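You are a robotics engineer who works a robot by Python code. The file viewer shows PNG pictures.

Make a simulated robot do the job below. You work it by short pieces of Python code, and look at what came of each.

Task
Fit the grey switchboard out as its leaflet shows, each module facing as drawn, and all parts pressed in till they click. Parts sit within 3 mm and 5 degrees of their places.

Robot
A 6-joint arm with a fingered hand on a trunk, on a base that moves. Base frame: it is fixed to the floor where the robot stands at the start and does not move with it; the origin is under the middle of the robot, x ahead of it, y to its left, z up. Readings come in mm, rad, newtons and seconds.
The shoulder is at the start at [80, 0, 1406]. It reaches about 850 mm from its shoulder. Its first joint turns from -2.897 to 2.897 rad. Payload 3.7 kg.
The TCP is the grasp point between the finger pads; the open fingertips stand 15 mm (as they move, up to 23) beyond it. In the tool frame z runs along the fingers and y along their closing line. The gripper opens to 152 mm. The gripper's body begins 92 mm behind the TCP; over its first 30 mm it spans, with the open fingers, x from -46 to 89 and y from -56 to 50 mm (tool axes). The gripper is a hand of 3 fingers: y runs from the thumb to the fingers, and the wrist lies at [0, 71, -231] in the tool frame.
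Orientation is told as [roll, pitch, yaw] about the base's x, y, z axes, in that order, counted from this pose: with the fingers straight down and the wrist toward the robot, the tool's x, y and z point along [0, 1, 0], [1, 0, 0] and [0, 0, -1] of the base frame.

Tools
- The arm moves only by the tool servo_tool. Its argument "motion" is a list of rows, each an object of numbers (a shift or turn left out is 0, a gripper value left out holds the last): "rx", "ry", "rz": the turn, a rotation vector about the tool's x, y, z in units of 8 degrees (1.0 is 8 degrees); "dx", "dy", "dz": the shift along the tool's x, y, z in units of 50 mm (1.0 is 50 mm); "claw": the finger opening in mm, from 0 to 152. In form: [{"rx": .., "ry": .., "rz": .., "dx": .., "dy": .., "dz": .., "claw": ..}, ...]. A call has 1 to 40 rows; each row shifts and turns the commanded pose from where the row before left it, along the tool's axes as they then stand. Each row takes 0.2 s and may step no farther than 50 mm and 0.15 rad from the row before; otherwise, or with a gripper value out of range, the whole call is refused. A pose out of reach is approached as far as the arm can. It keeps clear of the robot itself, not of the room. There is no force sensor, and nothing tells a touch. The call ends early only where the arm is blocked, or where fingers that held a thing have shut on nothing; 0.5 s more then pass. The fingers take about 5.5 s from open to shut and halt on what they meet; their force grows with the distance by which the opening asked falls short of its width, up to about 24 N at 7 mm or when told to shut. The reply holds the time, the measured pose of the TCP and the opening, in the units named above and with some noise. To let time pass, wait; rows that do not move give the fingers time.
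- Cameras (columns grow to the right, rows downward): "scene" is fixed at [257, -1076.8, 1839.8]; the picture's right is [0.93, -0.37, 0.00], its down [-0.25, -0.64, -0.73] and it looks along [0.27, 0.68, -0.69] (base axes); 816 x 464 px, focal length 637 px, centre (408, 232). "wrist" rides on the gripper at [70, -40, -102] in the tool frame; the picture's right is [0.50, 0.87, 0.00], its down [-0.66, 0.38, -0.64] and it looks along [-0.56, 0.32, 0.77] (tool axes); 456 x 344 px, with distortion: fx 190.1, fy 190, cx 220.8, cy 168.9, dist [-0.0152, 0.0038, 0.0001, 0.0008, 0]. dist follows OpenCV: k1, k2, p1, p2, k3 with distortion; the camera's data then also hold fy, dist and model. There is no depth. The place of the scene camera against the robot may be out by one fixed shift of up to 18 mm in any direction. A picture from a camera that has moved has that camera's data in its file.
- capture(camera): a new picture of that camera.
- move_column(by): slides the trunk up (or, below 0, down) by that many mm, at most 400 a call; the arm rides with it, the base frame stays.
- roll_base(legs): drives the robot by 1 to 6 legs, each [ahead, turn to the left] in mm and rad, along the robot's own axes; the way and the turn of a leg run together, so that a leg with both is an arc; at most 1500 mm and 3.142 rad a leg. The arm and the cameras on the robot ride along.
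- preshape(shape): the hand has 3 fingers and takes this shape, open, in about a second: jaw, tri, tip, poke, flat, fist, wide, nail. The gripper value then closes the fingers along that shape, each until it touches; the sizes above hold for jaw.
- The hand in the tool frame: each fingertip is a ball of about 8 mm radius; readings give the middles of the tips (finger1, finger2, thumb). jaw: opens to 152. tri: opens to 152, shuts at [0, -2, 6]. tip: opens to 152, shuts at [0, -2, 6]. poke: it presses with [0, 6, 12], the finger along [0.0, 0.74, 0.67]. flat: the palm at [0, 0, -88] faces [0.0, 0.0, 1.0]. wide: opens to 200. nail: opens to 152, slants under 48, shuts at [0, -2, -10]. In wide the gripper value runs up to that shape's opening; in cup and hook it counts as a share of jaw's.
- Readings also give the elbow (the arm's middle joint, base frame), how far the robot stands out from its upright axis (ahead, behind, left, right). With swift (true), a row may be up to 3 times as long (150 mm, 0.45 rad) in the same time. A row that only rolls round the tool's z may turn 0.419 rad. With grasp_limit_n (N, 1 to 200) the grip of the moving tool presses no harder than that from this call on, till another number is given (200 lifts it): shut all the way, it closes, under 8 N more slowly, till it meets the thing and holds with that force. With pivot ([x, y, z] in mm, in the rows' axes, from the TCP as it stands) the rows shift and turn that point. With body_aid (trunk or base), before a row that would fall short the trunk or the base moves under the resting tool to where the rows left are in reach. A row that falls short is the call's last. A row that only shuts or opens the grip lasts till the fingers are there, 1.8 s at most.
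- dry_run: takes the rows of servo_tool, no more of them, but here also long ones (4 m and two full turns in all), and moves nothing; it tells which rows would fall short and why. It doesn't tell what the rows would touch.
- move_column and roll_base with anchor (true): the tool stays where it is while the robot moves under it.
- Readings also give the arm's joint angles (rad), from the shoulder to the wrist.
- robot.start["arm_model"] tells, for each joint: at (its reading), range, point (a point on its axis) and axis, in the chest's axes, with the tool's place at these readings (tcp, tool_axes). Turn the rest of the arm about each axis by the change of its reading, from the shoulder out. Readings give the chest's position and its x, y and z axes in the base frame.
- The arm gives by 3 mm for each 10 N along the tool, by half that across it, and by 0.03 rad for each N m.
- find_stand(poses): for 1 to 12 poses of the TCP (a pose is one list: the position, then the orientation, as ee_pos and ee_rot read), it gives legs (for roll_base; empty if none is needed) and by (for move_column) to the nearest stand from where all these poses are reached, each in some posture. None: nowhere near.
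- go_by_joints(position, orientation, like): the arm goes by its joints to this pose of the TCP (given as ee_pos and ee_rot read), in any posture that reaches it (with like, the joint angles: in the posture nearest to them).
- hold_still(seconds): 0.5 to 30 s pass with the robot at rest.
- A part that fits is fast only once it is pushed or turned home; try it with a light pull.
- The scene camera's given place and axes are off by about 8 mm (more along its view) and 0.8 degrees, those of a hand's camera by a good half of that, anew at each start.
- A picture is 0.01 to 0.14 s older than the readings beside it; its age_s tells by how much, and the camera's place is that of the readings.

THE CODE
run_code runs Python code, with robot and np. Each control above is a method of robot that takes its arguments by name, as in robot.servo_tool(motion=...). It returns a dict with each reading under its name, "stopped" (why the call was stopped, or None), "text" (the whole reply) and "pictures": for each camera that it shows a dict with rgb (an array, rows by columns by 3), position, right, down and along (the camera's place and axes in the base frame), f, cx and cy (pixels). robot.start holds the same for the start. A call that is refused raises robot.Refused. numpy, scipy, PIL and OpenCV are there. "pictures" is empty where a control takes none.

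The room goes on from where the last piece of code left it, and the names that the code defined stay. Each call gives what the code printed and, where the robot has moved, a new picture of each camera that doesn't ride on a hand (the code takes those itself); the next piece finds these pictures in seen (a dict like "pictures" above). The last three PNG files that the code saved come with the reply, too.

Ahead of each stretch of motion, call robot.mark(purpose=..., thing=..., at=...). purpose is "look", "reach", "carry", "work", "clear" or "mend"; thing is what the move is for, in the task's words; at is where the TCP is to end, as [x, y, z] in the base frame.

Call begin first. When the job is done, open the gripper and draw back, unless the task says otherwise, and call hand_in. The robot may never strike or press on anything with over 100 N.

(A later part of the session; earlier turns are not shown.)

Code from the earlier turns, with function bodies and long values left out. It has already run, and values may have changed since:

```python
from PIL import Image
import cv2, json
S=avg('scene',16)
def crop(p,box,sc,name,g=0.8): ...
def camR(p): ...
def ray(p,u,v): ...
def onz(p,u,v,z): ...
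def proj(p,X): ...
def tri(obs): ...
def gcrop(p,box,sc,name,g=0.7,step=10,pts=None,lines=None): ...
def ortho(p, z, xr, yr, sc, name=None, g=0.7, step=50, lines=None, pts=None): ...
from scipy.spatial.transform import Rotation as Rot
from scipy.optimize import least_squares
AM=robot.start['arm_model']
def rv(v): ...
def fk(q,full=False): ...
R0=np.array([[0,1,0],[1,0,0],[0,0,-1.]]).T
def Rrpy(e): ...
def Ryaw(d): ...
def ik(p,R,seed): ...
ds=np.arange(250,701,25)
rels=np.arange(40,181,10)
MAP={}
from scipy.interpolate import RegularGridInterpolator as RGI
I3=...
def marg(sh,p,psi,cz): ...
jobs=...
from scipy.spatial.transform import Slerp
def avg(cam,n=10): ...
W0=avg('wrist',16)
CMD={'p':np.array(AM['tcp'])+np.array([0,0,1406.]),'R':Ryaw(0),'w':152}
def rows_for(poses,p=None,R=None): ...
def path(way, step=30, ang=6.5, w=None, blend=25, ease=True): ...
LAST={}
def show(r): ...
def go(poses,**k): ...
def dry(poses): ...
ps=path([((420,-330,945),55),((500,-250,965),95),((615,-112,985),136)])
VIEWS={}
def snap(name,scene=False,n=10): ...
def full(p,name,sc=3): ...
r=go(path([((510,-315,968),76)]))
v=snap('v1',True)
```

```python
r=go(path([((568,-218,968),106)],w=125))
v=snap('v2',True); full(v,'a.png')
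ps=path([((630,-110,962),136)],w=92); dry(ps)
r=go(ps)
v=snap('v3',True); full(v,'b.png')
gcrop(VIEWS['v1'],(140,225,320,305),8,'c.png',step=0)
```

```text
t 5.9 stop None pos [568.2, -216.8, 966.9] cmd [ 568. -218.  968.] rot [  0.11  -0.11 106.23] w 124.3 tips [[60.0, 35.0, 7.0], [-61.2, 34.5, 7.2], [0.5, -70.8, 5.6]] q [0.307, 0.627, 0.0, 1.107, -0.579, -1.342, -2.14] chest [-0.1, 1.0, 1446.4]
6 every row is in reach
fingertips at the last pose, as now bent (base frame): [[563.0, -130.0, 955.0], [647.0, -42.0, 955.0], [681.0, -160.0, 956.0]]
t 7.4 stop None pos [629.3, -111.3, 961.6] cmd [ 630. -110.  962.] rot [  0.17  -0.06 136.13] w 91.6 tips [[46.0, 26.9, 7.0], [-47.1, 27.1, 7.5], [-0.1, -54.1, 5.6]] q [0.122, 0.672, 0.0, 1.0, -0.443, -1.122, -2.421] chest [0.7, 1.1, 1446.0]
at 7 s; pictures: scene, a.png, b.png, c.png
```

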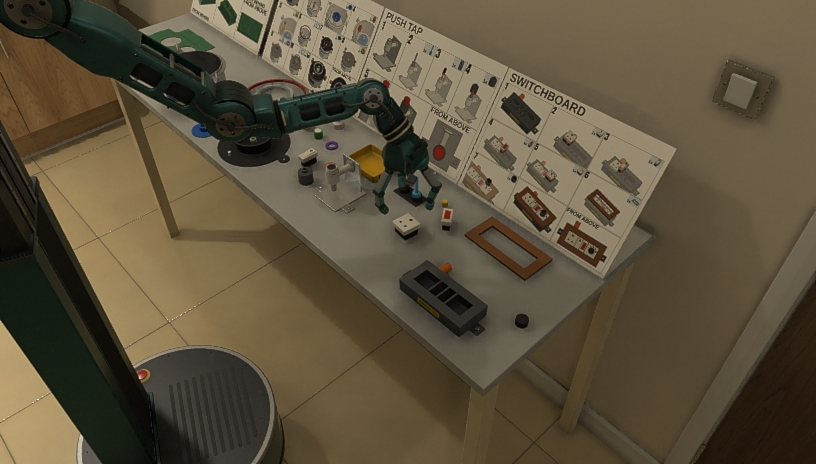

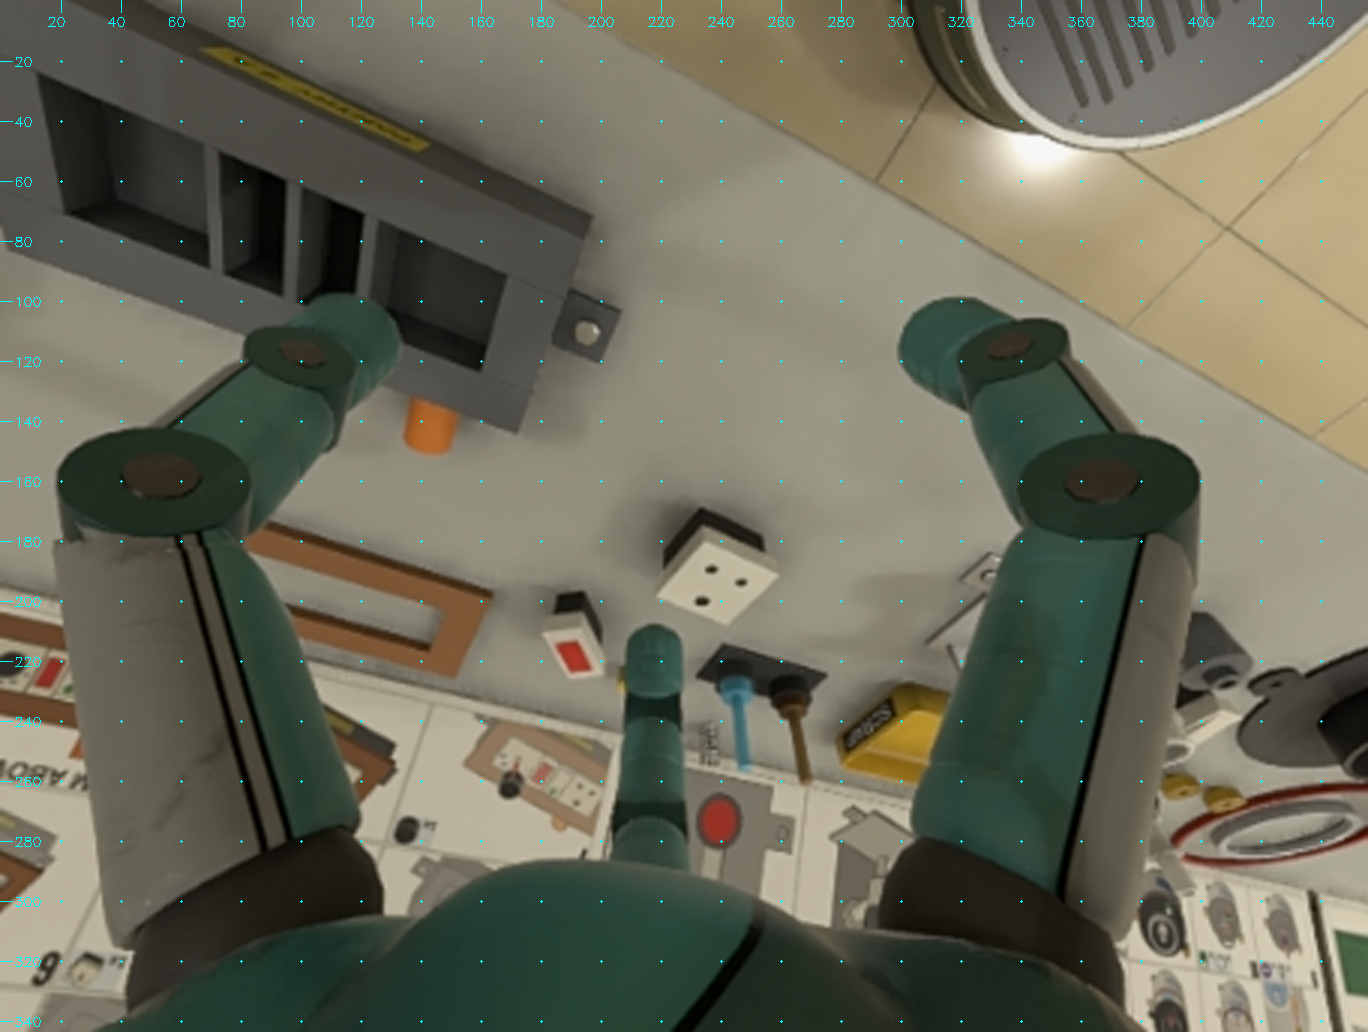

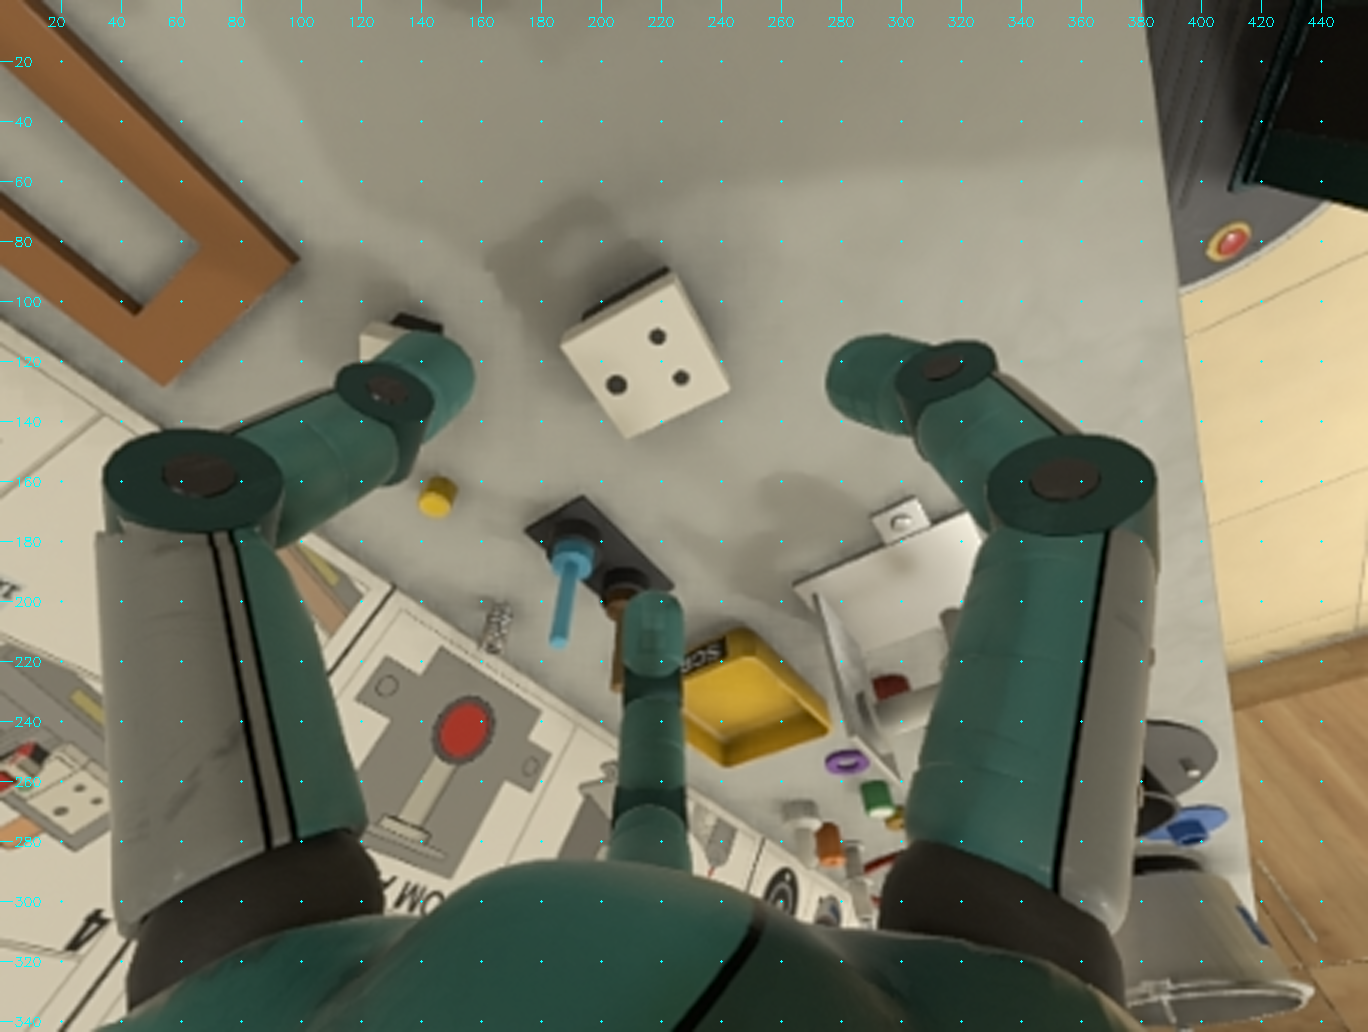

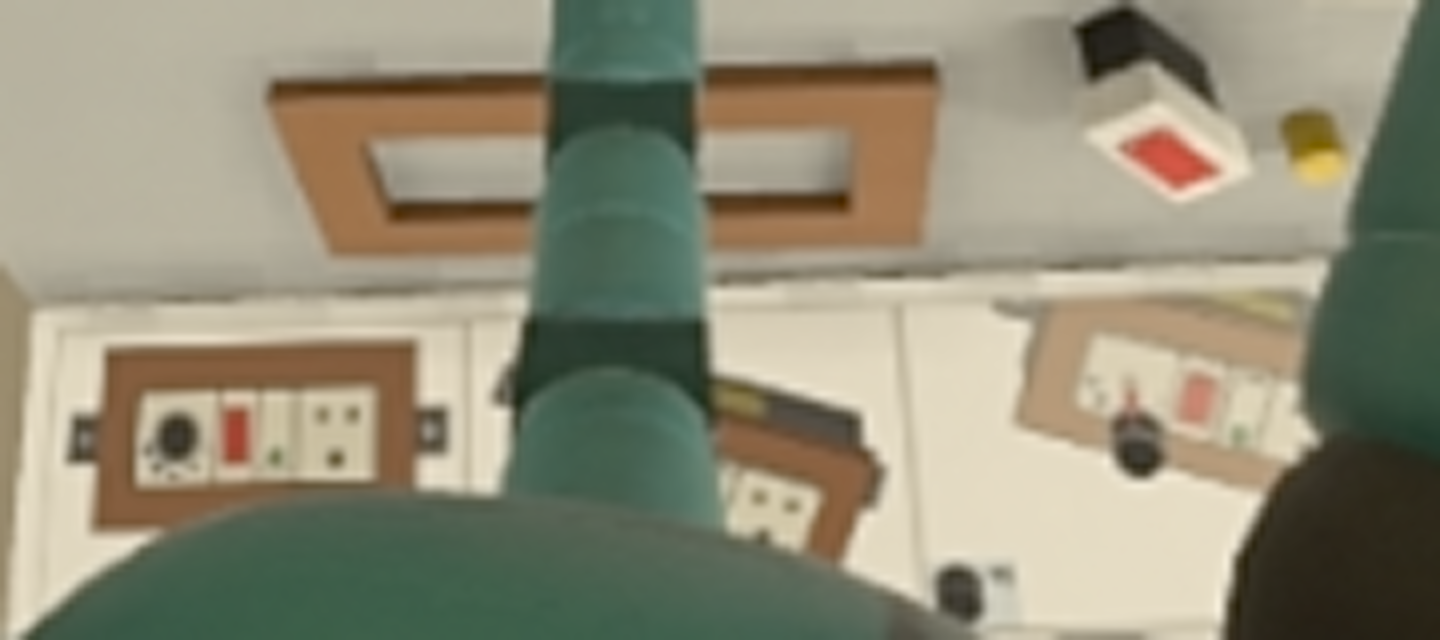

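```python
c30,s30,c40,s40=np.cos(np.pi/6),.5,np.cos(np.radians(40)),np.sin(np.radians(40))
for k,v in VIEWS.items():
    Rm=Rrpy(v['r']['ee_rot']); print(k,Rm.T@(v['position']-v['r']['ee_pos']),(camR(v)@Rm).round(4).tolist())
Rm=Rrpy(robot.start['ee_rot']); print(Rm.T@(W0['position']-robot.start['ee_pos']))
for k,v in VIEWS.items():
    Rm=v['cmd_R']; print(k,'vs cmd',Rm.T@(v['position']-v['cmd_p']),(camR(v)@Rm).round(4).tolist())
    p_,R_=fk(np.array(v['r']['joint angles'])); print('   fk',p_+[0,0,1446]-v['cmd_p'],np.degrees(Rot.from_matrix(R_@Rm.T).as_rotvec()))
```

```text
v1 [  68.33  -40.06 -101.94] [[0.5002, 0.8659, -0.0001], [-0.6626, 0.3827, -0.6438], [-0.5575, 0.3221, 0.7652]]
v2 [  68.28  -40.81 -101.55] [[0.4987, 0.8667, 0.0004], [-0.6632, 0.3819, -0.6437], [-0.5581, 0.3208, 0.7653]]
v3 [  68.05  -42.4  -102.14] [[0.501, 0.8654, -0.0008], [-0.6635, 0.3835, -0.6424], [-0.5557, 0.3223, 0.7664]]
[  69.6   -38.6  -101.93]
v1 vs cmd [  69.27  -39.64 -101.7 ] [[0.4972, 0.8677, -0.0], [-0.6671, 0.3823, -0.6394], [-0.5547, 0.3179, 0.7689]]
   fk [-0.02  0.44  0.11] [-0.19  0.21 -0.19]
v2 vs cmd [  67.39  -40.18 -100.5 ] [[0.5022, 0.8648, -0.0023], [-0.6629, 0.3832, -0.6431], [-0.5553, 0.3245, 0.7657]]
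   fk [ 1.05  1.89 -0.51] [0.12 0.03 0.16]
v3 vs cmd [  69.07  -43.07 -101.9 ] [[0.503, 0.8643, -0.0031], [-0.6645, 0.3845, -0.6408], [-0.5526, 0.3244, 0.7677]]
   fk [ 0.68 -0.55 -0.18] [-0.14  0.11  0.29]
at 7 s; pictures: none, as the robot has not moved
```

```python
from scipy.ndimage import map_coordinates, binary_dilation, gaussian_filter1d
MR=np.array([[.5,c30,0],[-c40*c30,c40*.5,-s40],[-s40*c30,s40*.5,c40]]); MP=np.array([69.5,-40.1,-102.])
PAR={}; PRI={}
def setp(n,v,s): PAR[n]=np.atleast_1d(np.array(v,float)); PRI[n]=(PAR[n].copy(),np.broadcast_to(np.array(s,float),PAR[n].shape).copy())
setp('mount',[0]*6,[3,3,3,.45,.45,.45]); setp('scn',[0]*6,[10,10,10,.8,.8,.8])
setp('zt',[854],10)
setp('board',[628.4,-321.4,21.3],[20,20,5]); setp('bdim',[79,169,30,36,40,17.5,22.5],3) # W L H pocketA pocketB(big) small pitch
setp('socket',[636,-104,16],[20,20,10]); setp('mdim',[45,45,22.5,32,12,35,39,16.5],3) # A, Bbig, Bsmall, H, plate, bodyA, bodyBbig, bodyBsmall
setp('lamp',[731.5,-113.5,60],[20,20,10]); setp('frame',[824,-232.5,19.5],[20,20,10]); setp('fdim',[90,179,46,136,6],3)
def tool_pose(vn,P=None):
    P=P or PAR; v=VIEWS[vn]; e=P['t_'+vn]
    return np.array(v['r']['ee_pos'])+e[:3], rv(np.radians(e[3:]))@Rrpy(v['r']['ee_rot'])
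def cam(vn,P=None):
    P=P or PAR
    if vn.startswith('S'):
        src=S if vn=='S' else VIEWS[vn[2:]]['scene']
        p=dict(src); R=rv(np.radians(P['scn'][3:]))@SR; p['position']=SP+P['scn'][:3]
    else:
        p=dict(VIEWS[vn]); t,Rt=tool_pose(vn,P); R=rv(np.radians(P['mount'][3:]))@MR@Rt.T; p['position']=t+Rt@(MP+P['mount'][:3])
    p['right'],p['down'],p['along']=R; return p
U,_,V=np.linalg.svd(camR(S)); SR=U@V; SP=np.array(S['position'])
def addview(vn): setp('t_'+vn,[0]*6,[.5,.5,.5,.12,.12,.12])
for k in VIEWS: addview(k)
def T2(xyyaw,z=0):
    R=rv([0,0,np.radians(xyyaw[2])]); t=np.array([xyyaw[0],xyyaw[1],z]); return lambda L:np.array(L,float)@R.T+t
px=lambda X,Y,sc=3:((X+.5)/sc-.5,(Y+.5)/sc-.5)
def pt(P,n,sa,sb):
    z=P['zt'][0]; b=P['bdim']; m=P['mdim']; f=P['fdim']
    if n=='bt': return T2(P['board'],z)([sa*b[0]/2,sb*b[1]/2,b[2]])
    if n=='bb': return T2(P['board'],z)([sa*b[0]/2,sb*b[1]/2,0])
    if n=='bp': return T2(P['board'],z)([sa*b[3]/2,sb*(2*b[6]+b[4]/2),b[2]])
    if n=='f': return T2(P['frame'],z)([sa*f[0]/2,sb*f[1]/2,f[4]])
    if n=='s': return T2(P['socket'],z)([sa*m[0]/2,sb*m[1]/2,m[3]])
OBS=[('v1','bt',-1,-1,px(379,516)),('v1','bt',-1,1,px(753,489)),('v1','bt',1,1,px(753,609)),('v1','bt',1,-1,px(438,627)),
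('v1','bp',-1,-1,px(434,548)),('v1','bp',-1,1,px(713,529)),('v1','bp',1,1,px(714,584)),('v1','bp',1,-1,px(459,601)),('v1','bb',-1,-1,px(401,477)),('v1','bb',-1,1,px(746,450)),
('v1','f',-1,-1,px(521,712)),('v1','f',-1,1,px(772,704)),('v1','f',1,1,px(767,766)),('v1','f',1,-1,px(544,770)),
('v2','bt',1,1,px(518,433)),('v2','bb',-1,1,px(592,216)),('v2','bp',-1,-1,px(37,72)),('v2','bp',-1,1,px(507,274)),('v2','bp',1,1,px(481,370)),('v2','bp',1,-1,px(65,211)),
('v2','s',-1,1,px(778,575)),('v2','s',1,1,px(726,624)),('v2','s',1,-1,px(657,594)),('v2','f',-1,1,px(492,598)),('v2','f',1,1,px(458,677)),
('v3','s',-1,-1,px(676,279)),('v3','s',-1,1,px(730,389)),('v3','s',1,1,px(629,438)),('v3','s',1,-1,px(561,346)),('v3','f',-1,1,px(299,259)),('v3','f',1,1,px(165,386)),
('S','bt',1,1,(426.7,259.3)),('S','bt',-1,1,(399,278.5)),('S','bt',-1,-1,(459.3,327.2)),('S','bt',1,-1,(487.2,305.3)),('S','bb',-1,-1,(458.7,336.4)),
('S','f',1,1,(491.8,216)),('S','f',-1,1,(464.3,234.3)),('S','f',-1,-1,(524.3,278.5)),('S','f',1,-1,(552,258)),('S','s',1,1,(407.8,212.2)),('S','s',-1,1,(391.6,221)),('S','s',-1,-1,(403.5,232)),('S','s',1,-1,(419.8,222.8))]
def solve(free,resf,loss='linear',verbose=True):
    sz=[len(PAR[n]) for n in free]; ix=np.r_[0,np.cumsum(sz)]
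    def un(x):
        P=dict(PAR); P.update({n:x[ix[i]:ix[i+1]] for i,n in enumerate(free)}); return P
    m=np.concatenate([PRI[n][0] for n in free]); s=np.concatenate([PRI[n][1] for n in free])
    def f(x):
        r=resf(un(x))
        if loss!='linear': r=np.sign(r)*np.sqrt(loss**2*np.log1p((r/loss)**2))
        return np.r_[r,(x-m)/s]
    so=least_squares(f,np.concatenate([PAR[n] for n in free]),method='lm',diff_step=None); PAR.update(un(so.x))
    sd=np.sqrt(np.diag(np.linalg.inv(so.jac.T@so.jac)))
    if verbose:
        for i,n in enumerate(free): print(n,PAR[n],'+-',sd[ix[i]:ix[i+1]])
    return resf(PAR)
def res_pts(P):
    C={k:cam(k,P) for k in ('v1','v2','v3','S')}
    return np.concatenate([(proj(C[vn],pt(P,n,sa,sb))[0]-uv)/0.5 for vn,n,sa,sb,uv in OBS])
r_=solve(list(PAR),res_pts); print(np.sqrt(np.mean(r_**2))*.5, np.abs(r_).max()*.5)
```

```text
mount [ 5.   -1.31 -0.86 -0.01 -0.    0.24] +- [1.49 1.65 2.81 0.19 0.26 0.28]
scn [ 4.98  1.18 -2.41  0.27  0.18  0.08] +- [6.82 6.75 7.49 0.27 0.3  0.32]
zt [846.73] +- [3.3]
board [ 628.93 -322.12   21.68] +- [1.94 1.92 0.35]
bdim [ 78.92 168.72  30.02  37.54  40.04  17.5   22.66] +- [0.74 1.1  0.78 0.48 2.91 3.   0.76]
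socket [ 634.78 -106.24   15.42] +- [1.71 1.64 0.55]
mdim [44.46 43.85 22.5  30.61 12.   35.   39.   16.5 ] +- [0.59 0.58 3.   1.51 3.   3.   3.   3.  ]
lamp [ 731.5 -113.5   60. ] +- [20. 20. 10.]
frame [ 823.18 -233.57   19.75] +- [2.8  2.62 0.41]
fdim [ 90.34 178.4   46.   136.     5.55] +- [0.95 1.17 3.   3.   1.26]
t_v1 [ 0.15  0.01  0.16 -0.05 -0.03  0.09] +- [0.47 0.47 0.46 0.11 0.11 0.1 ]
t_v2 [-0.48  0.08 -0.15  0.06  0.03 -0.11] +- [0.42 0.4  0.42 0.11 0.11 0.1 ]
t_v3 [ 0.32 -0.09  0.02 -0.02 -0.01  0.04] +- [0.48 0.48 0.47 0.12 0.11 0.11]
0.3052732447575435 0.7104495766560603
at 7 s; pictures: none, as the robot has not moved
```

```python
def ballsil(p,c,r=8):
    o=p['position']; d=c-o; L=np.linalg.norm(d); d/=L; e1=np.cross(d,p['down']); e1/=np.linalg.norm(e1); e2=np.cross(d,e1)
    th=np.linspace(0,2*np.pi,49); rr=r*np.sqrt(1-(r/L)**2); cc=c-d*r*r/L
    return proj(p,cc+rr*(np.outer(np.cos(th),e1)+np.outer(np.sin(th),e2)))
def tipsw(vn,P=None):
    t,R=tool_pose(vn,P); return np.array(VIEWS[vn]['r']['fingertips'])@R.T+t
ims=[]
for vn in ('v1','v2','v3'):
    p=cam(vn); row=[]
    for c in tipsw(vn):
        u,v=proj(p,c)[0].astype(int); gcrop(p,(u-26,v-22,u+26,v+22),9,'t.png',g=0.55,lines=[ballsil(p,c)],pts=proj(p,c)); row.append(np.array(Image.open('t.png')))
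    ims.append(np.hstack(row))
Image.fromarray(np.vstack(ims)).save('a.png')
ims=[]
for vn in ('v1','v2','v3'):
    p=cam('S_'+vn); tw=tipsw(vn); u,v=proj(p,tw.mean(0))[0].astype(int)
    gcrop(p,(u-55,v-55,u+55,v+50),5,'t.png',g=0.55,lines=[ballsil(p,c) for c in tw]); ims.append(np.array(Image.open('t.png')))
Image.fromarray(np.hstack(ims)).save('b.png')
import os; os.remove('t.png')
```

```text
at 7 s; pictures: a.png, b.png
```

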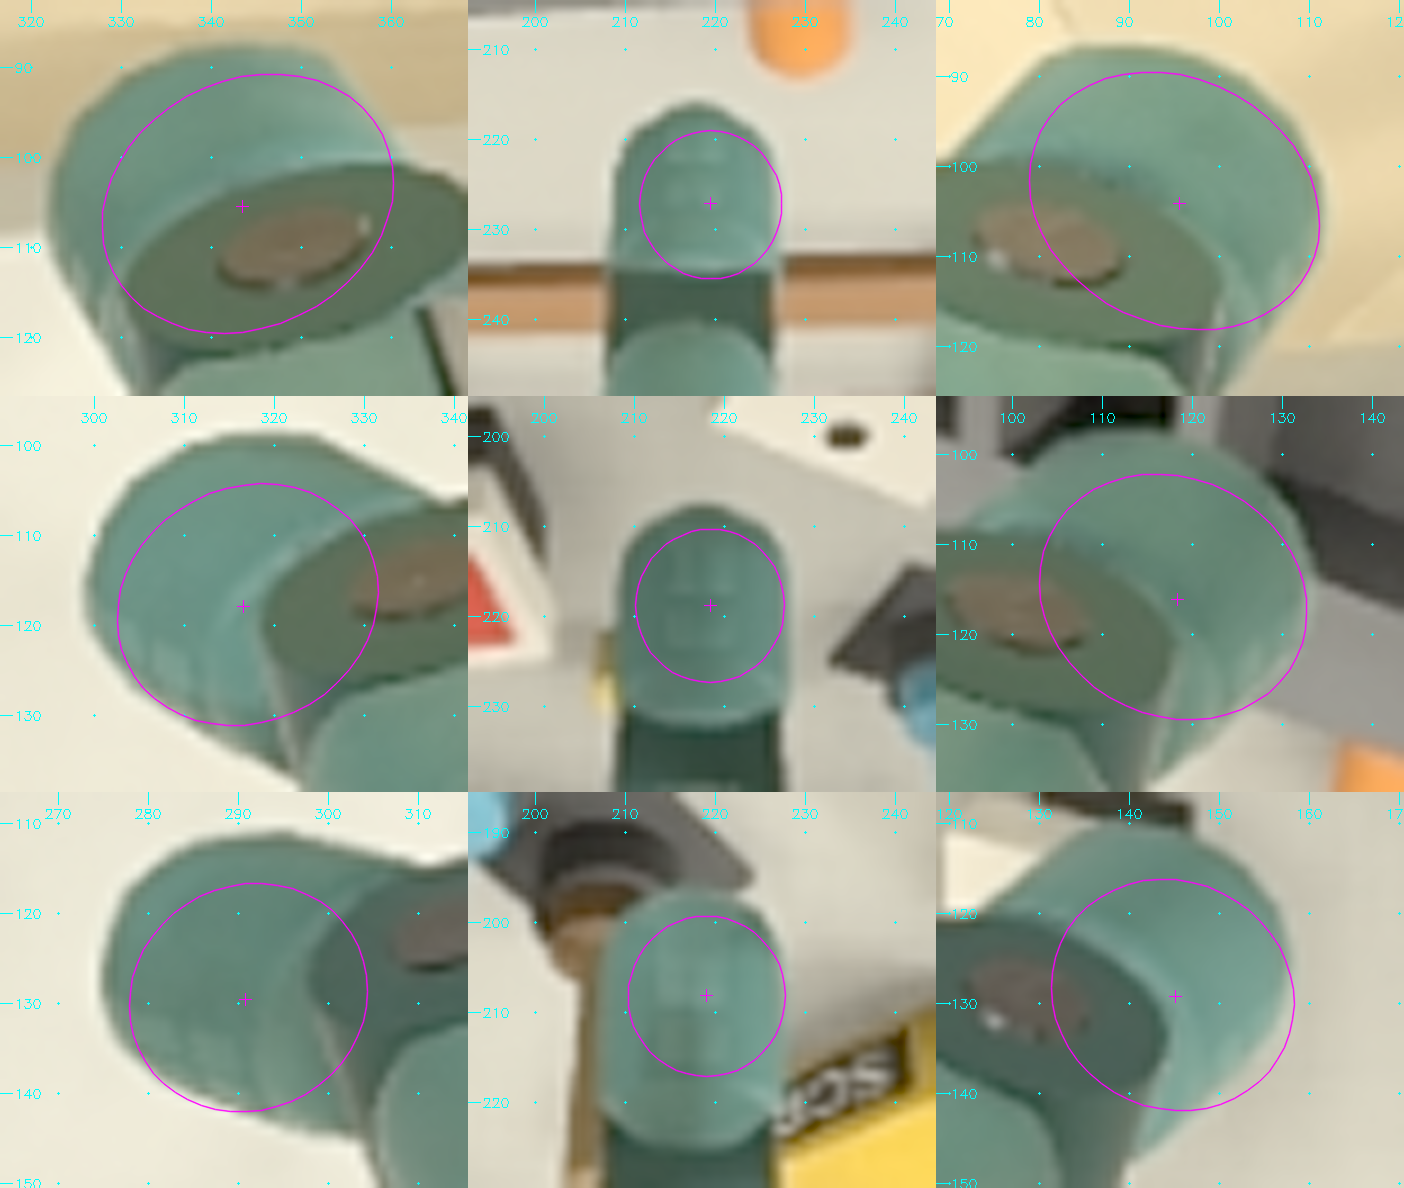

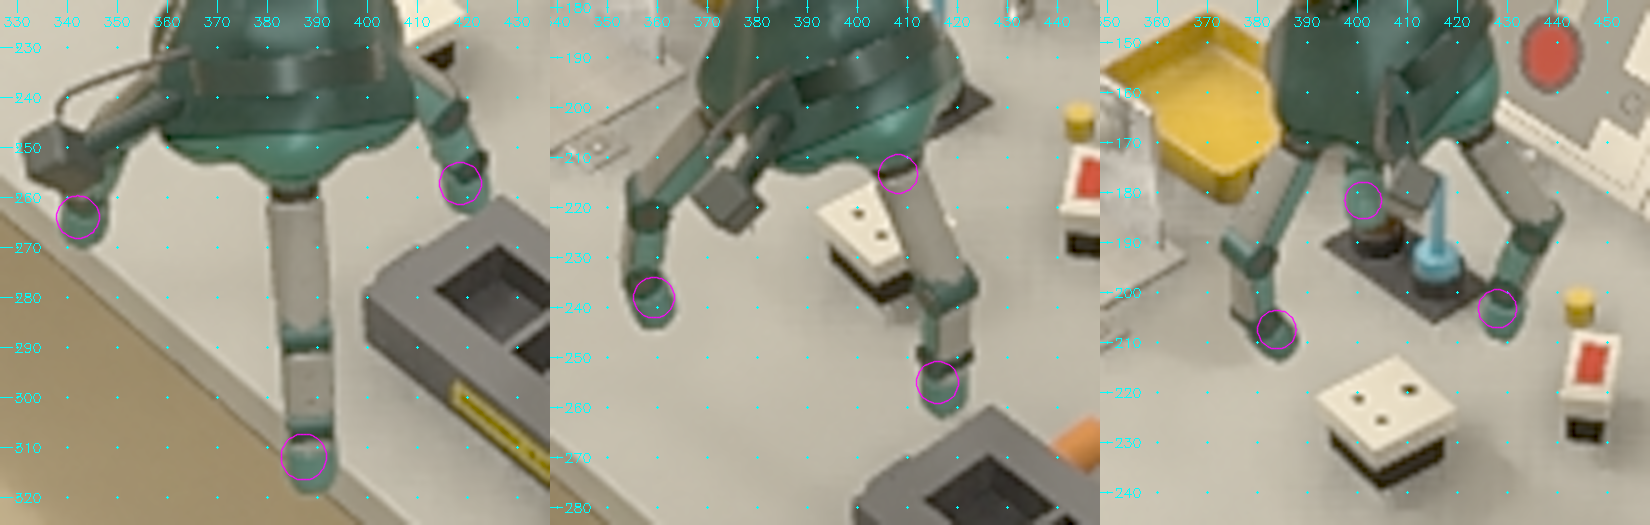

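```python
def find_edge(img,uv,nrm,rad=2.0,minmag=3,sign=0):
    s=np.arange(-rad-1,rad+1.01,0.1); P=uv[None]+s[:,None]*nrm[None]
    if P.min()<1 or P[:,0].max()>img.shape[1]-2 or P[:,1].max()>img.shape[0]-2: return None
    tg=np.array([-nrm[1],nrm[0]]); Q=(P[None]+np.array([-.7,0,.7])[:,None,None]*tg).astype(np.float32)
    x0,y0=np.maximum(np.floor(Q.reshape(-1,2).min(0)).astype(int)-4,0); x1,y1=np.ceil(Q.reshape(-1,2).max(0)).astype(int)+5
    sub=img[y0:y1,x0:x1]
    prof=np.stack([map_coordinates(sub[...,c],[Q[...,1]-y0,Q[...,0]-x0],order=3,mode='nearest').mean(0) for c in range(3)],1)
    g=gaussian_filter1d(prof,4,axis=0,order=1,mode='nearest')*10; m=np.linalg.norm(g,axis=1)/1.732
    if sign: m=m*(np.sign(g.sum(1))==sign)
    mm=m.copy(); mm[np.abs(s)>rad]=0; i=mm.argmax()
    if mm[i]<minmag or m[i-1]>m[i] or m[i+1]>m[i]: return None
    return uv+s[i]*nrm
def fmask(vn):
    if vn=='S': return np.zeros(S['rgb'].shape[:2],bool)
    a=cam(vn)['rgb']; m=(a[...,1]>a[...,0]*1.18+2)&(a[...,2]>a[...,0]*0.95)
    m=cv2.morphologyEx(m.astype(np.uint8),cv2.MORPH_OPEN,np.ones((3,3)))
    n,lab,st,_=cv2.connectedComponentsWithStats(m); m=np.isin(lab,[i for i in range(1,n) if st[i,4]>(25 if vn[0]=='S' else 150)]).astype(np.uint8)
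    m=cv2.morphologyEx(m,cv2.MORPH_CLOSE,np.ones((5,5)))
    from scipy.ndimage import binary_fill_holes
    m=binary_fill_holes(m).astype(np.uint8)
    if vn[0]!='S':
        for poly in ([(15,172),(95,172),(130,285),(170,283),(260,283),(300,275),(335,172),(402,172),(390,344),(25,344)],):
            cv2.fillPoly(m,[np.array(poly,np.int32)],1)
    return binary_dilation(m,iterations=3)
def rect(ha,hb,z,b0=0):  # edges: near, left, far, right
    c=[(-ha,b0-hb,z),(-ha,b0+hb,z),(ha,b0+hb,z),(ha,b0-hb,z)]
    return {k:np.array([c[i],c[(i+1)%4]],float) for i,k in enumerate('nlfr')}
def box(pre,ha,hb,z0,z1,b0=0):
    E={pre+'t'+k:e for k,e in rect(ha,hb,z1,b0).items()}; E.update({pre+'b'+k:e for k,e in rect(ha,hb,z0,b0).items()})
    for k,(sa,sb) in dict(nl=(-1,1),fl=(1,1),fr=(1,-1),nr=(-1,-1)).items(): E[pre+'v'+k]=np.array([(sa*ha,b0+sb*hb,z0),(sa*ha,b0+sb*hb,z1)],float)
    return E
SLOT=[2,.5,-.5,-2]
def ledges(kind,P):
    b=P['bdim']; m=P['mdim']; f=P['fdim']
    if kind=='board':
        E=box('o',b[0]/2,b[1]/2,0,b[2])
        for i,k in enumerate(SLOT): E.update({'p%d'%i+n:e for n,e in rect(b[3]/2,(b[4] if abs(k)>1 else b[5])/2,b[2],k*b[6]).items()})
    elif kind=='frame':
        E=box('o',f[0]/2,f[1]/2,0,f[4]); E.update(box('i',f[2]/2,f[3]/2,0,f[4]))
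    else:
        big=kind in('socket','reg'); E=box('o',m[0]/2,(m[1] if big else m[2])/2,m[3]-m[4],m[3]); E.update(box('k',m[5]/2,(m[6] if big else m[7])/2,0,m[3]-m[4]))
    return E
def objT(obj,P,vn=None):
    x=P[obj]
    if len(x)==3: return T2(x,P['zt'][0])
    R=Rot.from_euler('xyz',x[3:],degrees=True).as_matrix(); t=x[:3]
    if '@h' in obj:   # pose in a level frame that rides with the tool
        tp,Rt=tool_pose(vn[2:] if vn.startswith('S_') else vn,P); Rh=Rt@R0.T; t=tp+Rh@t; R=Rh@R
    return lambda L:np.array(L,float)@R.T+t
def wedges(obj,P,vn=None):
    T=objT(obj,P,vn); return {k:T(e) for k,e in ledges(obj.split('@')[0],P).items()}
EOBS={}
def measure(vn,obj,names,rad=1.6,minmag=3,gap=3.0,excl=None):
    p=cam(vn); E=wedges(obj,PAR,vn); mk=fmask(vn); out={}
    for n in names.split():
        t0,t1=0,1; sg=0
        if n[-1] in '+-': sg=1 if n[-1]=='+' else -1; n=n[:-1]
        if ':' in n: n,a,b=n.split(':'); t0,t1=float(a),float(b)
        e=E[n]; ts=np.linspace(0,1,400); X=e[0]+ts[:,None]*(e[1]-e[0]); uv=proj(p,X); L=np.r_[0,np.cumsum(np.linalg.norm(np.diff(uv,axis=0),axis=1))]
        pts=[]
        if L[-1]<4.5: continue
        for l in np.linspace(2,L[-1]-2,int(min(400,max(2,(L[-1]-4)/gap+1)))):
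            i=min(np.searchsorted(L,l),398)
            if not t0<=ts[i]<=t1: continue
            q=uv[i]; tg=uv[i+1]-uv[i]; tg/=np.linalg.norm(tg); nr=np.array([-tg[1],tg[0]])
            if not(3<q[0]<mk.shape[1]-4 and 3<q[1]<mk.shape[0]-4) or mk[int(round(q[1])),int(round(q[0]))]: continue
            if excl is not None and excl[int(round(q[1])),int(round(q[0]))]: continue
            f=find_edge(p['rgb'],q,nr,rad,minmag,sg)
            if f is not None: pts.append(np.r_[ts[i],f,nr])
        if pts: out[n]=np.array(pts)
    EOBS[(vn,obj)]=out
def res_edges(P,keys=None):
    r=[];C={}
    for (vn,obj) in (keys or EOBS):
        o=EOBS[(vn,obj)]
        if not o: continue
        if vn not in C: C[vn]=cam(vn,P)
        E=wedges(obj,P,vn); X=np.vstack([E[n][0]+a[:,:1]*(E[n][1]-E[n][0]) for n,a in o.items()]); a=np.vstack(list(o.values()))
        wt=np.concatenate([np.full(len(a_),1/np.sqrt(.2**2+.08**2*len(a_))) for a_ in o.values()])
        d=((proj(C[vn],X)-a[:,1:3])*a[:,3:5]).sum(1); d=np.sign(d)*np.sqrt(.4**2*np.log1p((d/.4)**2))
        r.append(d*wt)
    return np.concatenate(r)
TOBS={}
setp('ball',[8.3],.6)
def measure_tips(vn,rad=2.5,which=(0,1,2)):
    p=cam(vn); base=vn[2:] if vn[0]=='S' else vn; out=[]
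    if 'k_'+base not in PAR: setp('k_'+base,[0]*9,.45)
    for i,c in enumerate(tipsw(base)):
        if i not in which: continue
        sil=ballsil(p,c,PAR['ball'][0])[:-1:2]; cu=proj(p,c)[0]
        for q in sil:
            n=(q-cu)/np.linalg.norm(q-cu); an=np.degrees(np.arctan2(n[1],n[0])); c0,h=(90,60) if vn[0]=='S' else [(215,50),(270,70),(325,50)][i]
            if abs((an-c0+180)%360-180)>h: continue
            f=find_edge(p['rgb'],q,n,rad,6)
            if f is not None: out.append((i,f))
    TOBS[vn]=out
def res_tips(P):
    r=[]
    for vn,o in TOBS.items():
        base=vn[2:] if vn[0]=='S' else vn; p=cam(vn,P); t,R=tool_pose(base,P); tw=(np.array(VIEWS[base]['r']['fingertips'])+P['k_'+base].reshape(3,3))@R.T+t
        for i,f in o:
            oo,d=ray(p,*f); v=tw[i]-oo; dd=np.linalg.norm(v-d*(v@d))-P['ball'][0]; r.append(dd/(1.2 if vn[0]=='S' else .5))
    r=np.array(r); return np.sign(r)*np.sqrt(np.log1p(r**2))
PAR['mount'][2]=-5; PRI['mount'][0][2]=-5; PRI['mount'][1][2]=.1
_=solve([k for k in PAR if k!='ball'],res_pts,verbose=False); PRI['mount'][0][2]=0; PRI['mount'][1][:3]=4
for vn in ('v1','v2','v3'): measure_tips(vn,3); measure_tips('S_'+vn,2,(0,2))
_=solve(list(PAR),lambda P:np.r_[res_pts(P),res_tips(P)])
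def overlay(vn,objs,name,sc=6,pad=12,box_=None,g=.55,allE=False):
    p=cam(vn); L=[];pts=[]
    for obj in objs:
        E=wedges(obj,PAR,vn); o=EOBS.get((vn,obj))
        for n,e in E.items():
            if o is None or n in o or allE: L.append(proj(p,np.linspace(e[0],e[1],12)))
    uv=np.vstack(L); H,W=p['rgb'].shape[:2]
    b=box_ or (int(max(0,uv[:,0].min()-pad)),int(max(0,uv[:,1].min()-pad)),int(min(W,uv[:,0].max()+pad)),int(min(H,uv[:,1].max()+pad)))
    gcrop(p,b,sc,name,g=g,lines=L,step=20)
overlay('v1',['board','frame','lamp','socket'],'a.png',6); overlay('v2',['lamp','socket'],'b.png',12); overlay('S',['lamp','socket'],'c.png',14)
```

```text
mount [ 4.98  0.49 -3.49 -0.05  0.06  0.28] +- [0.54 0.5  0.83 0.15 0.18 0.14]
scn [4.27 9.47 0.35 0.43 0.09 0.03] +- [4.31 3.88 5.63 0.2  0.21 0.17]
zt [851.3] +- [1.32]
board [ 627.59 -320.38   21.69] +- [0.78 0.58 0.19]
bdim [ 78.27 167.37  29.86  37.22  39.98  17.5   22.4 ] +- [0.62 0.73 0.77 0.44 2.91 3.   0.75]
socket [ 633.33 -106.35   15.43] +- [0.66 0.92 0.46]
mdim [44.02 43.37 22.5  30.56 12.   35.   39.   16.5 ] +- [0.52 0.52 3.   1.38 3.   3.   3.   3.  ]
lamp [ 731.5 -113.5   60. ] +- [20. 20. 10.]
frame [ 821.09 -232.41   19.8 ] +- [1.47 1.02 0.27]
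fdim [ 89.98 177.4   46.   136.     4.89] +- [0.85 0.87 3.   3.   1.12]
t_v1 [ 0.29  0.33  0.34 -0.01  0.    0.09] +- [0.43 0.42 0.44 0.11 0.1  0.09]
t_v2 [-0.48 -0.03 -0.12  0.09  0.   -0.1 ] +- [0.38 0.38 0.4  0.1  0.1  0.1 ]
t_v3 [ 0.19 -0.32 -0.22 -0.01 -0.05  0.04] +- [0.44 0.44 0.45 0.12 0.11 0.11]
ball [8.75] +- [0.32]
k_v1 [-0.46 -0.05 -0.04 -0.2  -0.09 -0.19 -0.37 -0.18 -0.17] +- [0.35 0.35 0.41 0.38 0.35 0.36 0.37 0.39 0.4 ]
k_v2 [ 0.42  0.14  0.02 -0.03  0.42 -0.3   0.09 -0.04  0.23] +- [0.35 0.34 0.41 0.38 0.34 0.35 0.36 0.35 0.4 ]
k_v3 [ 0.44  0.13  0.17  0.02  0.02 -0.01  0.34 -0.25  0.33] +- [0.35 0.31 0.4  0.36 0.34 0.36 0.36 0.34 0.4 ]
at 7 s; pictures: a.png, b.png, c.png
```

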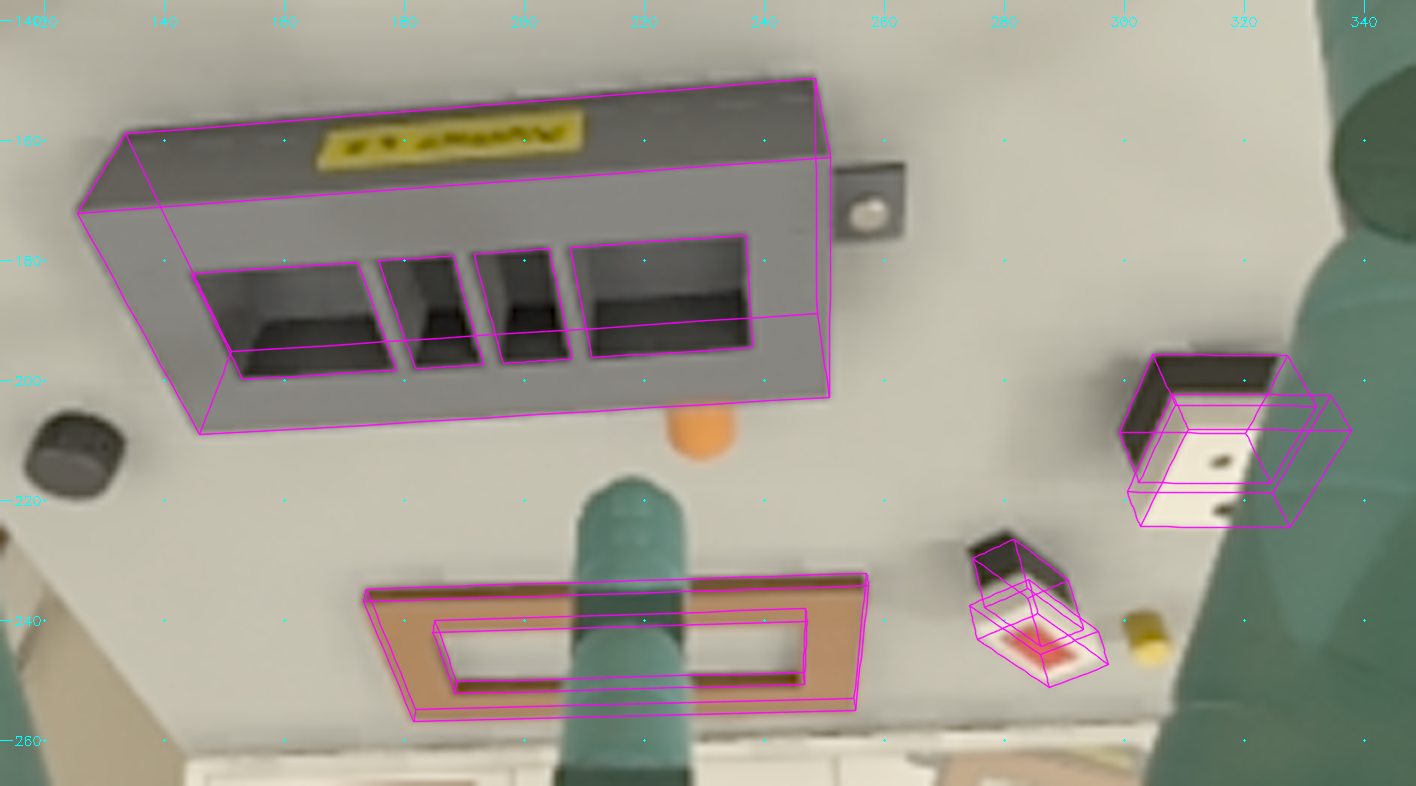

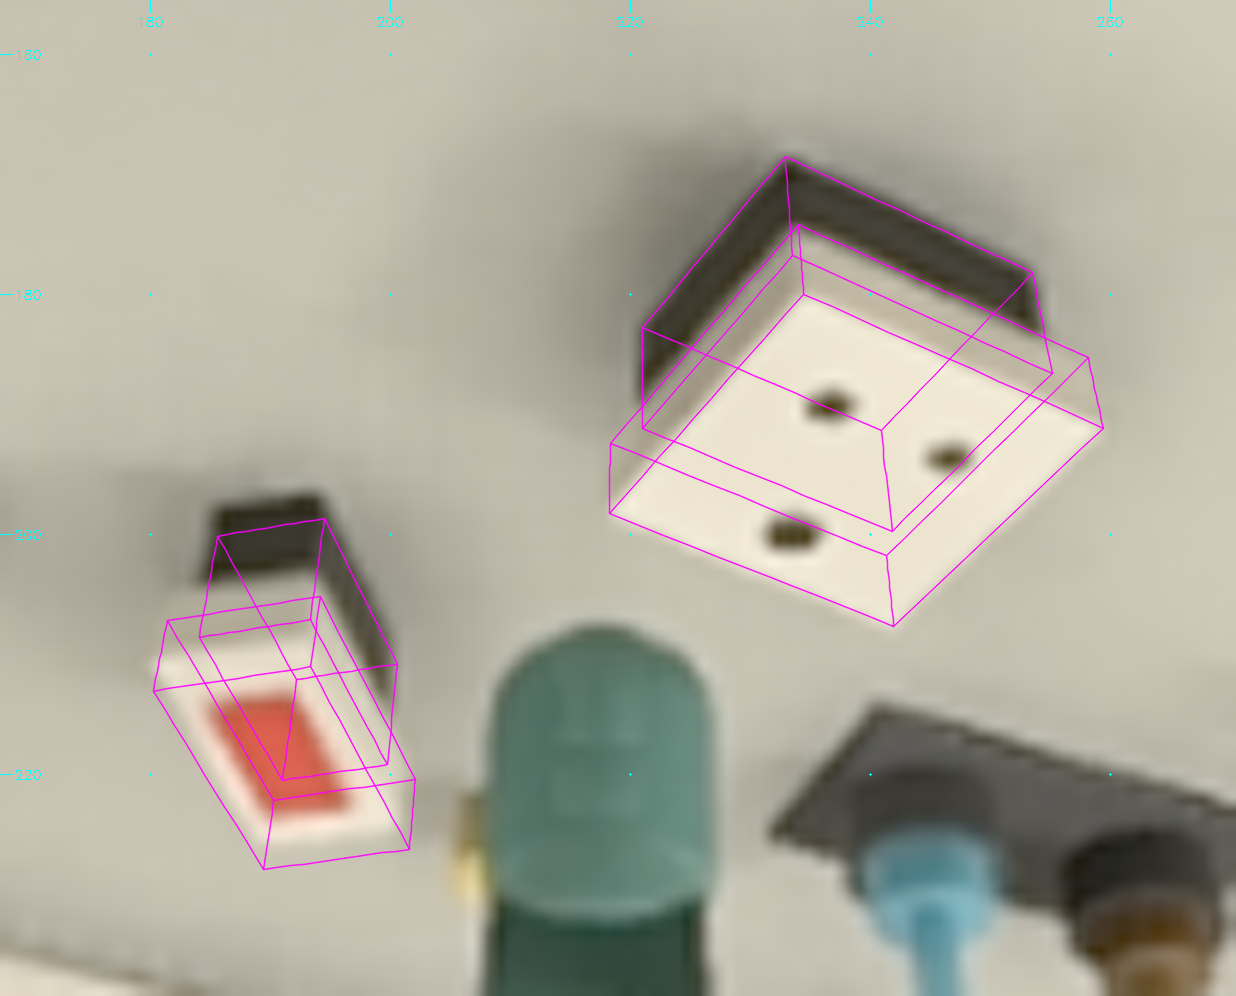

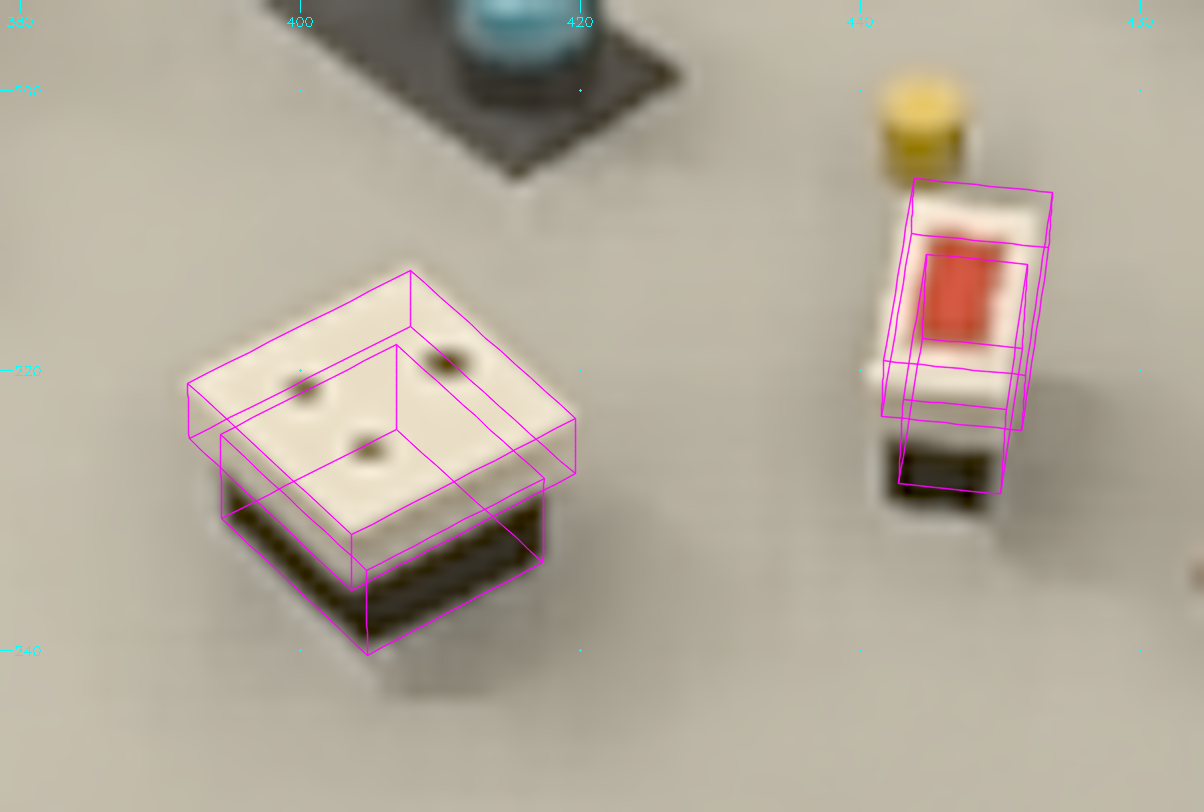

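```python
PAR['lamp']=np.array([727.5,-115.5,60.])
PK=' '.join('p%d%s'%(i,k) for i in range(4) for k in 'nlfr')
def meas_all():
    measure('v1','board','otn otl:0.65:1 otf otr obn ovnl ovnr '+PK,rad=1.2)
    measure('v2','board','otl:0.65:1 otf obn:0.3:1 ovnl '+PK,rad=1.6)
    measure('S','board','otn otl:0.6:1 otf otr obn '+PK,rad=0.9)
    measure('v1','frame','obn otl otf otr itn ibf itl',rad=1.1)
    measure('v2','frame','obn otl otf itn ibf',rad=1.2)
    measure('v3','frame','obn otl otf itn ibf itf',rad=1.5)
    measure('S','frame','otl otf itn itr obn obr ibf ibl',rad=1.0)
    measure('v1','socket','kbn kbr obn otn otf obr',rad=1.3)
    measure('v2','socket','kbn kbr obn obr otn otr otf otl kvfr kvnl',rad=1.3)
    measure('v3','socket','otn otl otf otr obr kbr',rad=1.2)
    measure('S','socket','otl otf otr obr obn kbn kbr',rad=1.0)
    measure('v1','lamp','kbn kbl obn obl otf otr',rad=1.3)
    measure('v2','lamp','kbn kbl obn obl otn otf otr',rad=1.3)
    measure('S','lamp','otl otf otr otn obn kbn',rad=1.0)
for it in range(2):
    meas_all()
    for vn in ('v1','v2','v3'): measure_tips(vn,2); measure_tips('S_'+vn,1.5,(0,2))
    r_=solve(list(PAR),lambda P:np.r_[res_edges(P),res_tips(P)],verbose=it==1)
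print(np.sqrt(np.mean(r_**2)))
overlay('v2',['board'],'a.png',6); overlay('v3',['socket'],'b.png',12)
ortho(cam('v2'),PAR['zt'][0]+PAR['mdim'][3],(690,765),(-155,-75),10,'c.png',step=10)
```

```text
mount [ 5.69  0.9  -3.31  0.05  0.26  0.36] +- [0.39 0.34 0.74 0.1  0.11 0.11]
scn [ 2.66 10.1   6.3   0.62 -0.    0.16] +- [2.87 2.4  3.4  0.09 0.13 0.11]
zt [850.58] +- [0.93]
board [ 628.02 -320.77   21.74] +- [0.59 0.47 0.13]
bdim [ 79.32 168.67  30.84  38.41  40.71  18.3   22.33] +- [0.25 0.46 0.24 0.13 0.14 0.09 0.06]
socket [ 634.04 -106.01   15.18] +- [0.52 0.63 0.22]
mdim [44.63 43.97 21.33 30.58 11.39 36.63 39.48 16.38] +- [0.19 0.19 0.3  0.23 0.16 0.42 0.28 0.54]
lamp [ 728.43 -117.12   59.  ] +- [0.74 0.75 0.54]
frame [ 822.68 -233.17   19.54] +- [1.02 0.78 0.16]
fdim [ 89.39 178.68  46.13 135.99   6.63] +- [0.4  0.55 0.24 0.54 0.15]
t_v1 [ 0.5   0.72  0.07 -0.01 -0.05  0.08] +- [0.4  0.39 0.35 0.09 0.08 0.07]
t_v2 [-0.57 -0.15 -0.17  0.11  0.   -0.06] +- [0.31 0.32 0.32 0.08 0.08 0.07]
t_v3 [ 0.07 -0.59  0.09 -0.05 -0.04  0.02] +- [0.41 0.41 0.39 0.1  0.09 0.08]
ball [8.88] +- [0.3]
k_v1 [-0.32 -0.02 -0.04 -0.22 -0.05 -0.24 -0.5  -0.23  0.01] +- [0.35 0.34 0.4  0.38 0.34 0.35 0.35 0.33 0.37]
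k_v2 [ 0.48  0.25 -0.05 -0.05  0.48 -0.35  0.13 -0.14  0.27] +- [0.36 0.33 0.4  0.38 0.33 0.35 0.36 0.34 0.38]
k_v3 [ 0.5   0.2   0.13  0.05  0.08 -0.02  0.39 -0.28  0.34] +- [0.36 0.31 0.39 0.36 0.33 0.36 0.35 0.33 0.4 ]
0.38982617068844694
at 7 s; pictures: a.png, b.png, c.png
```

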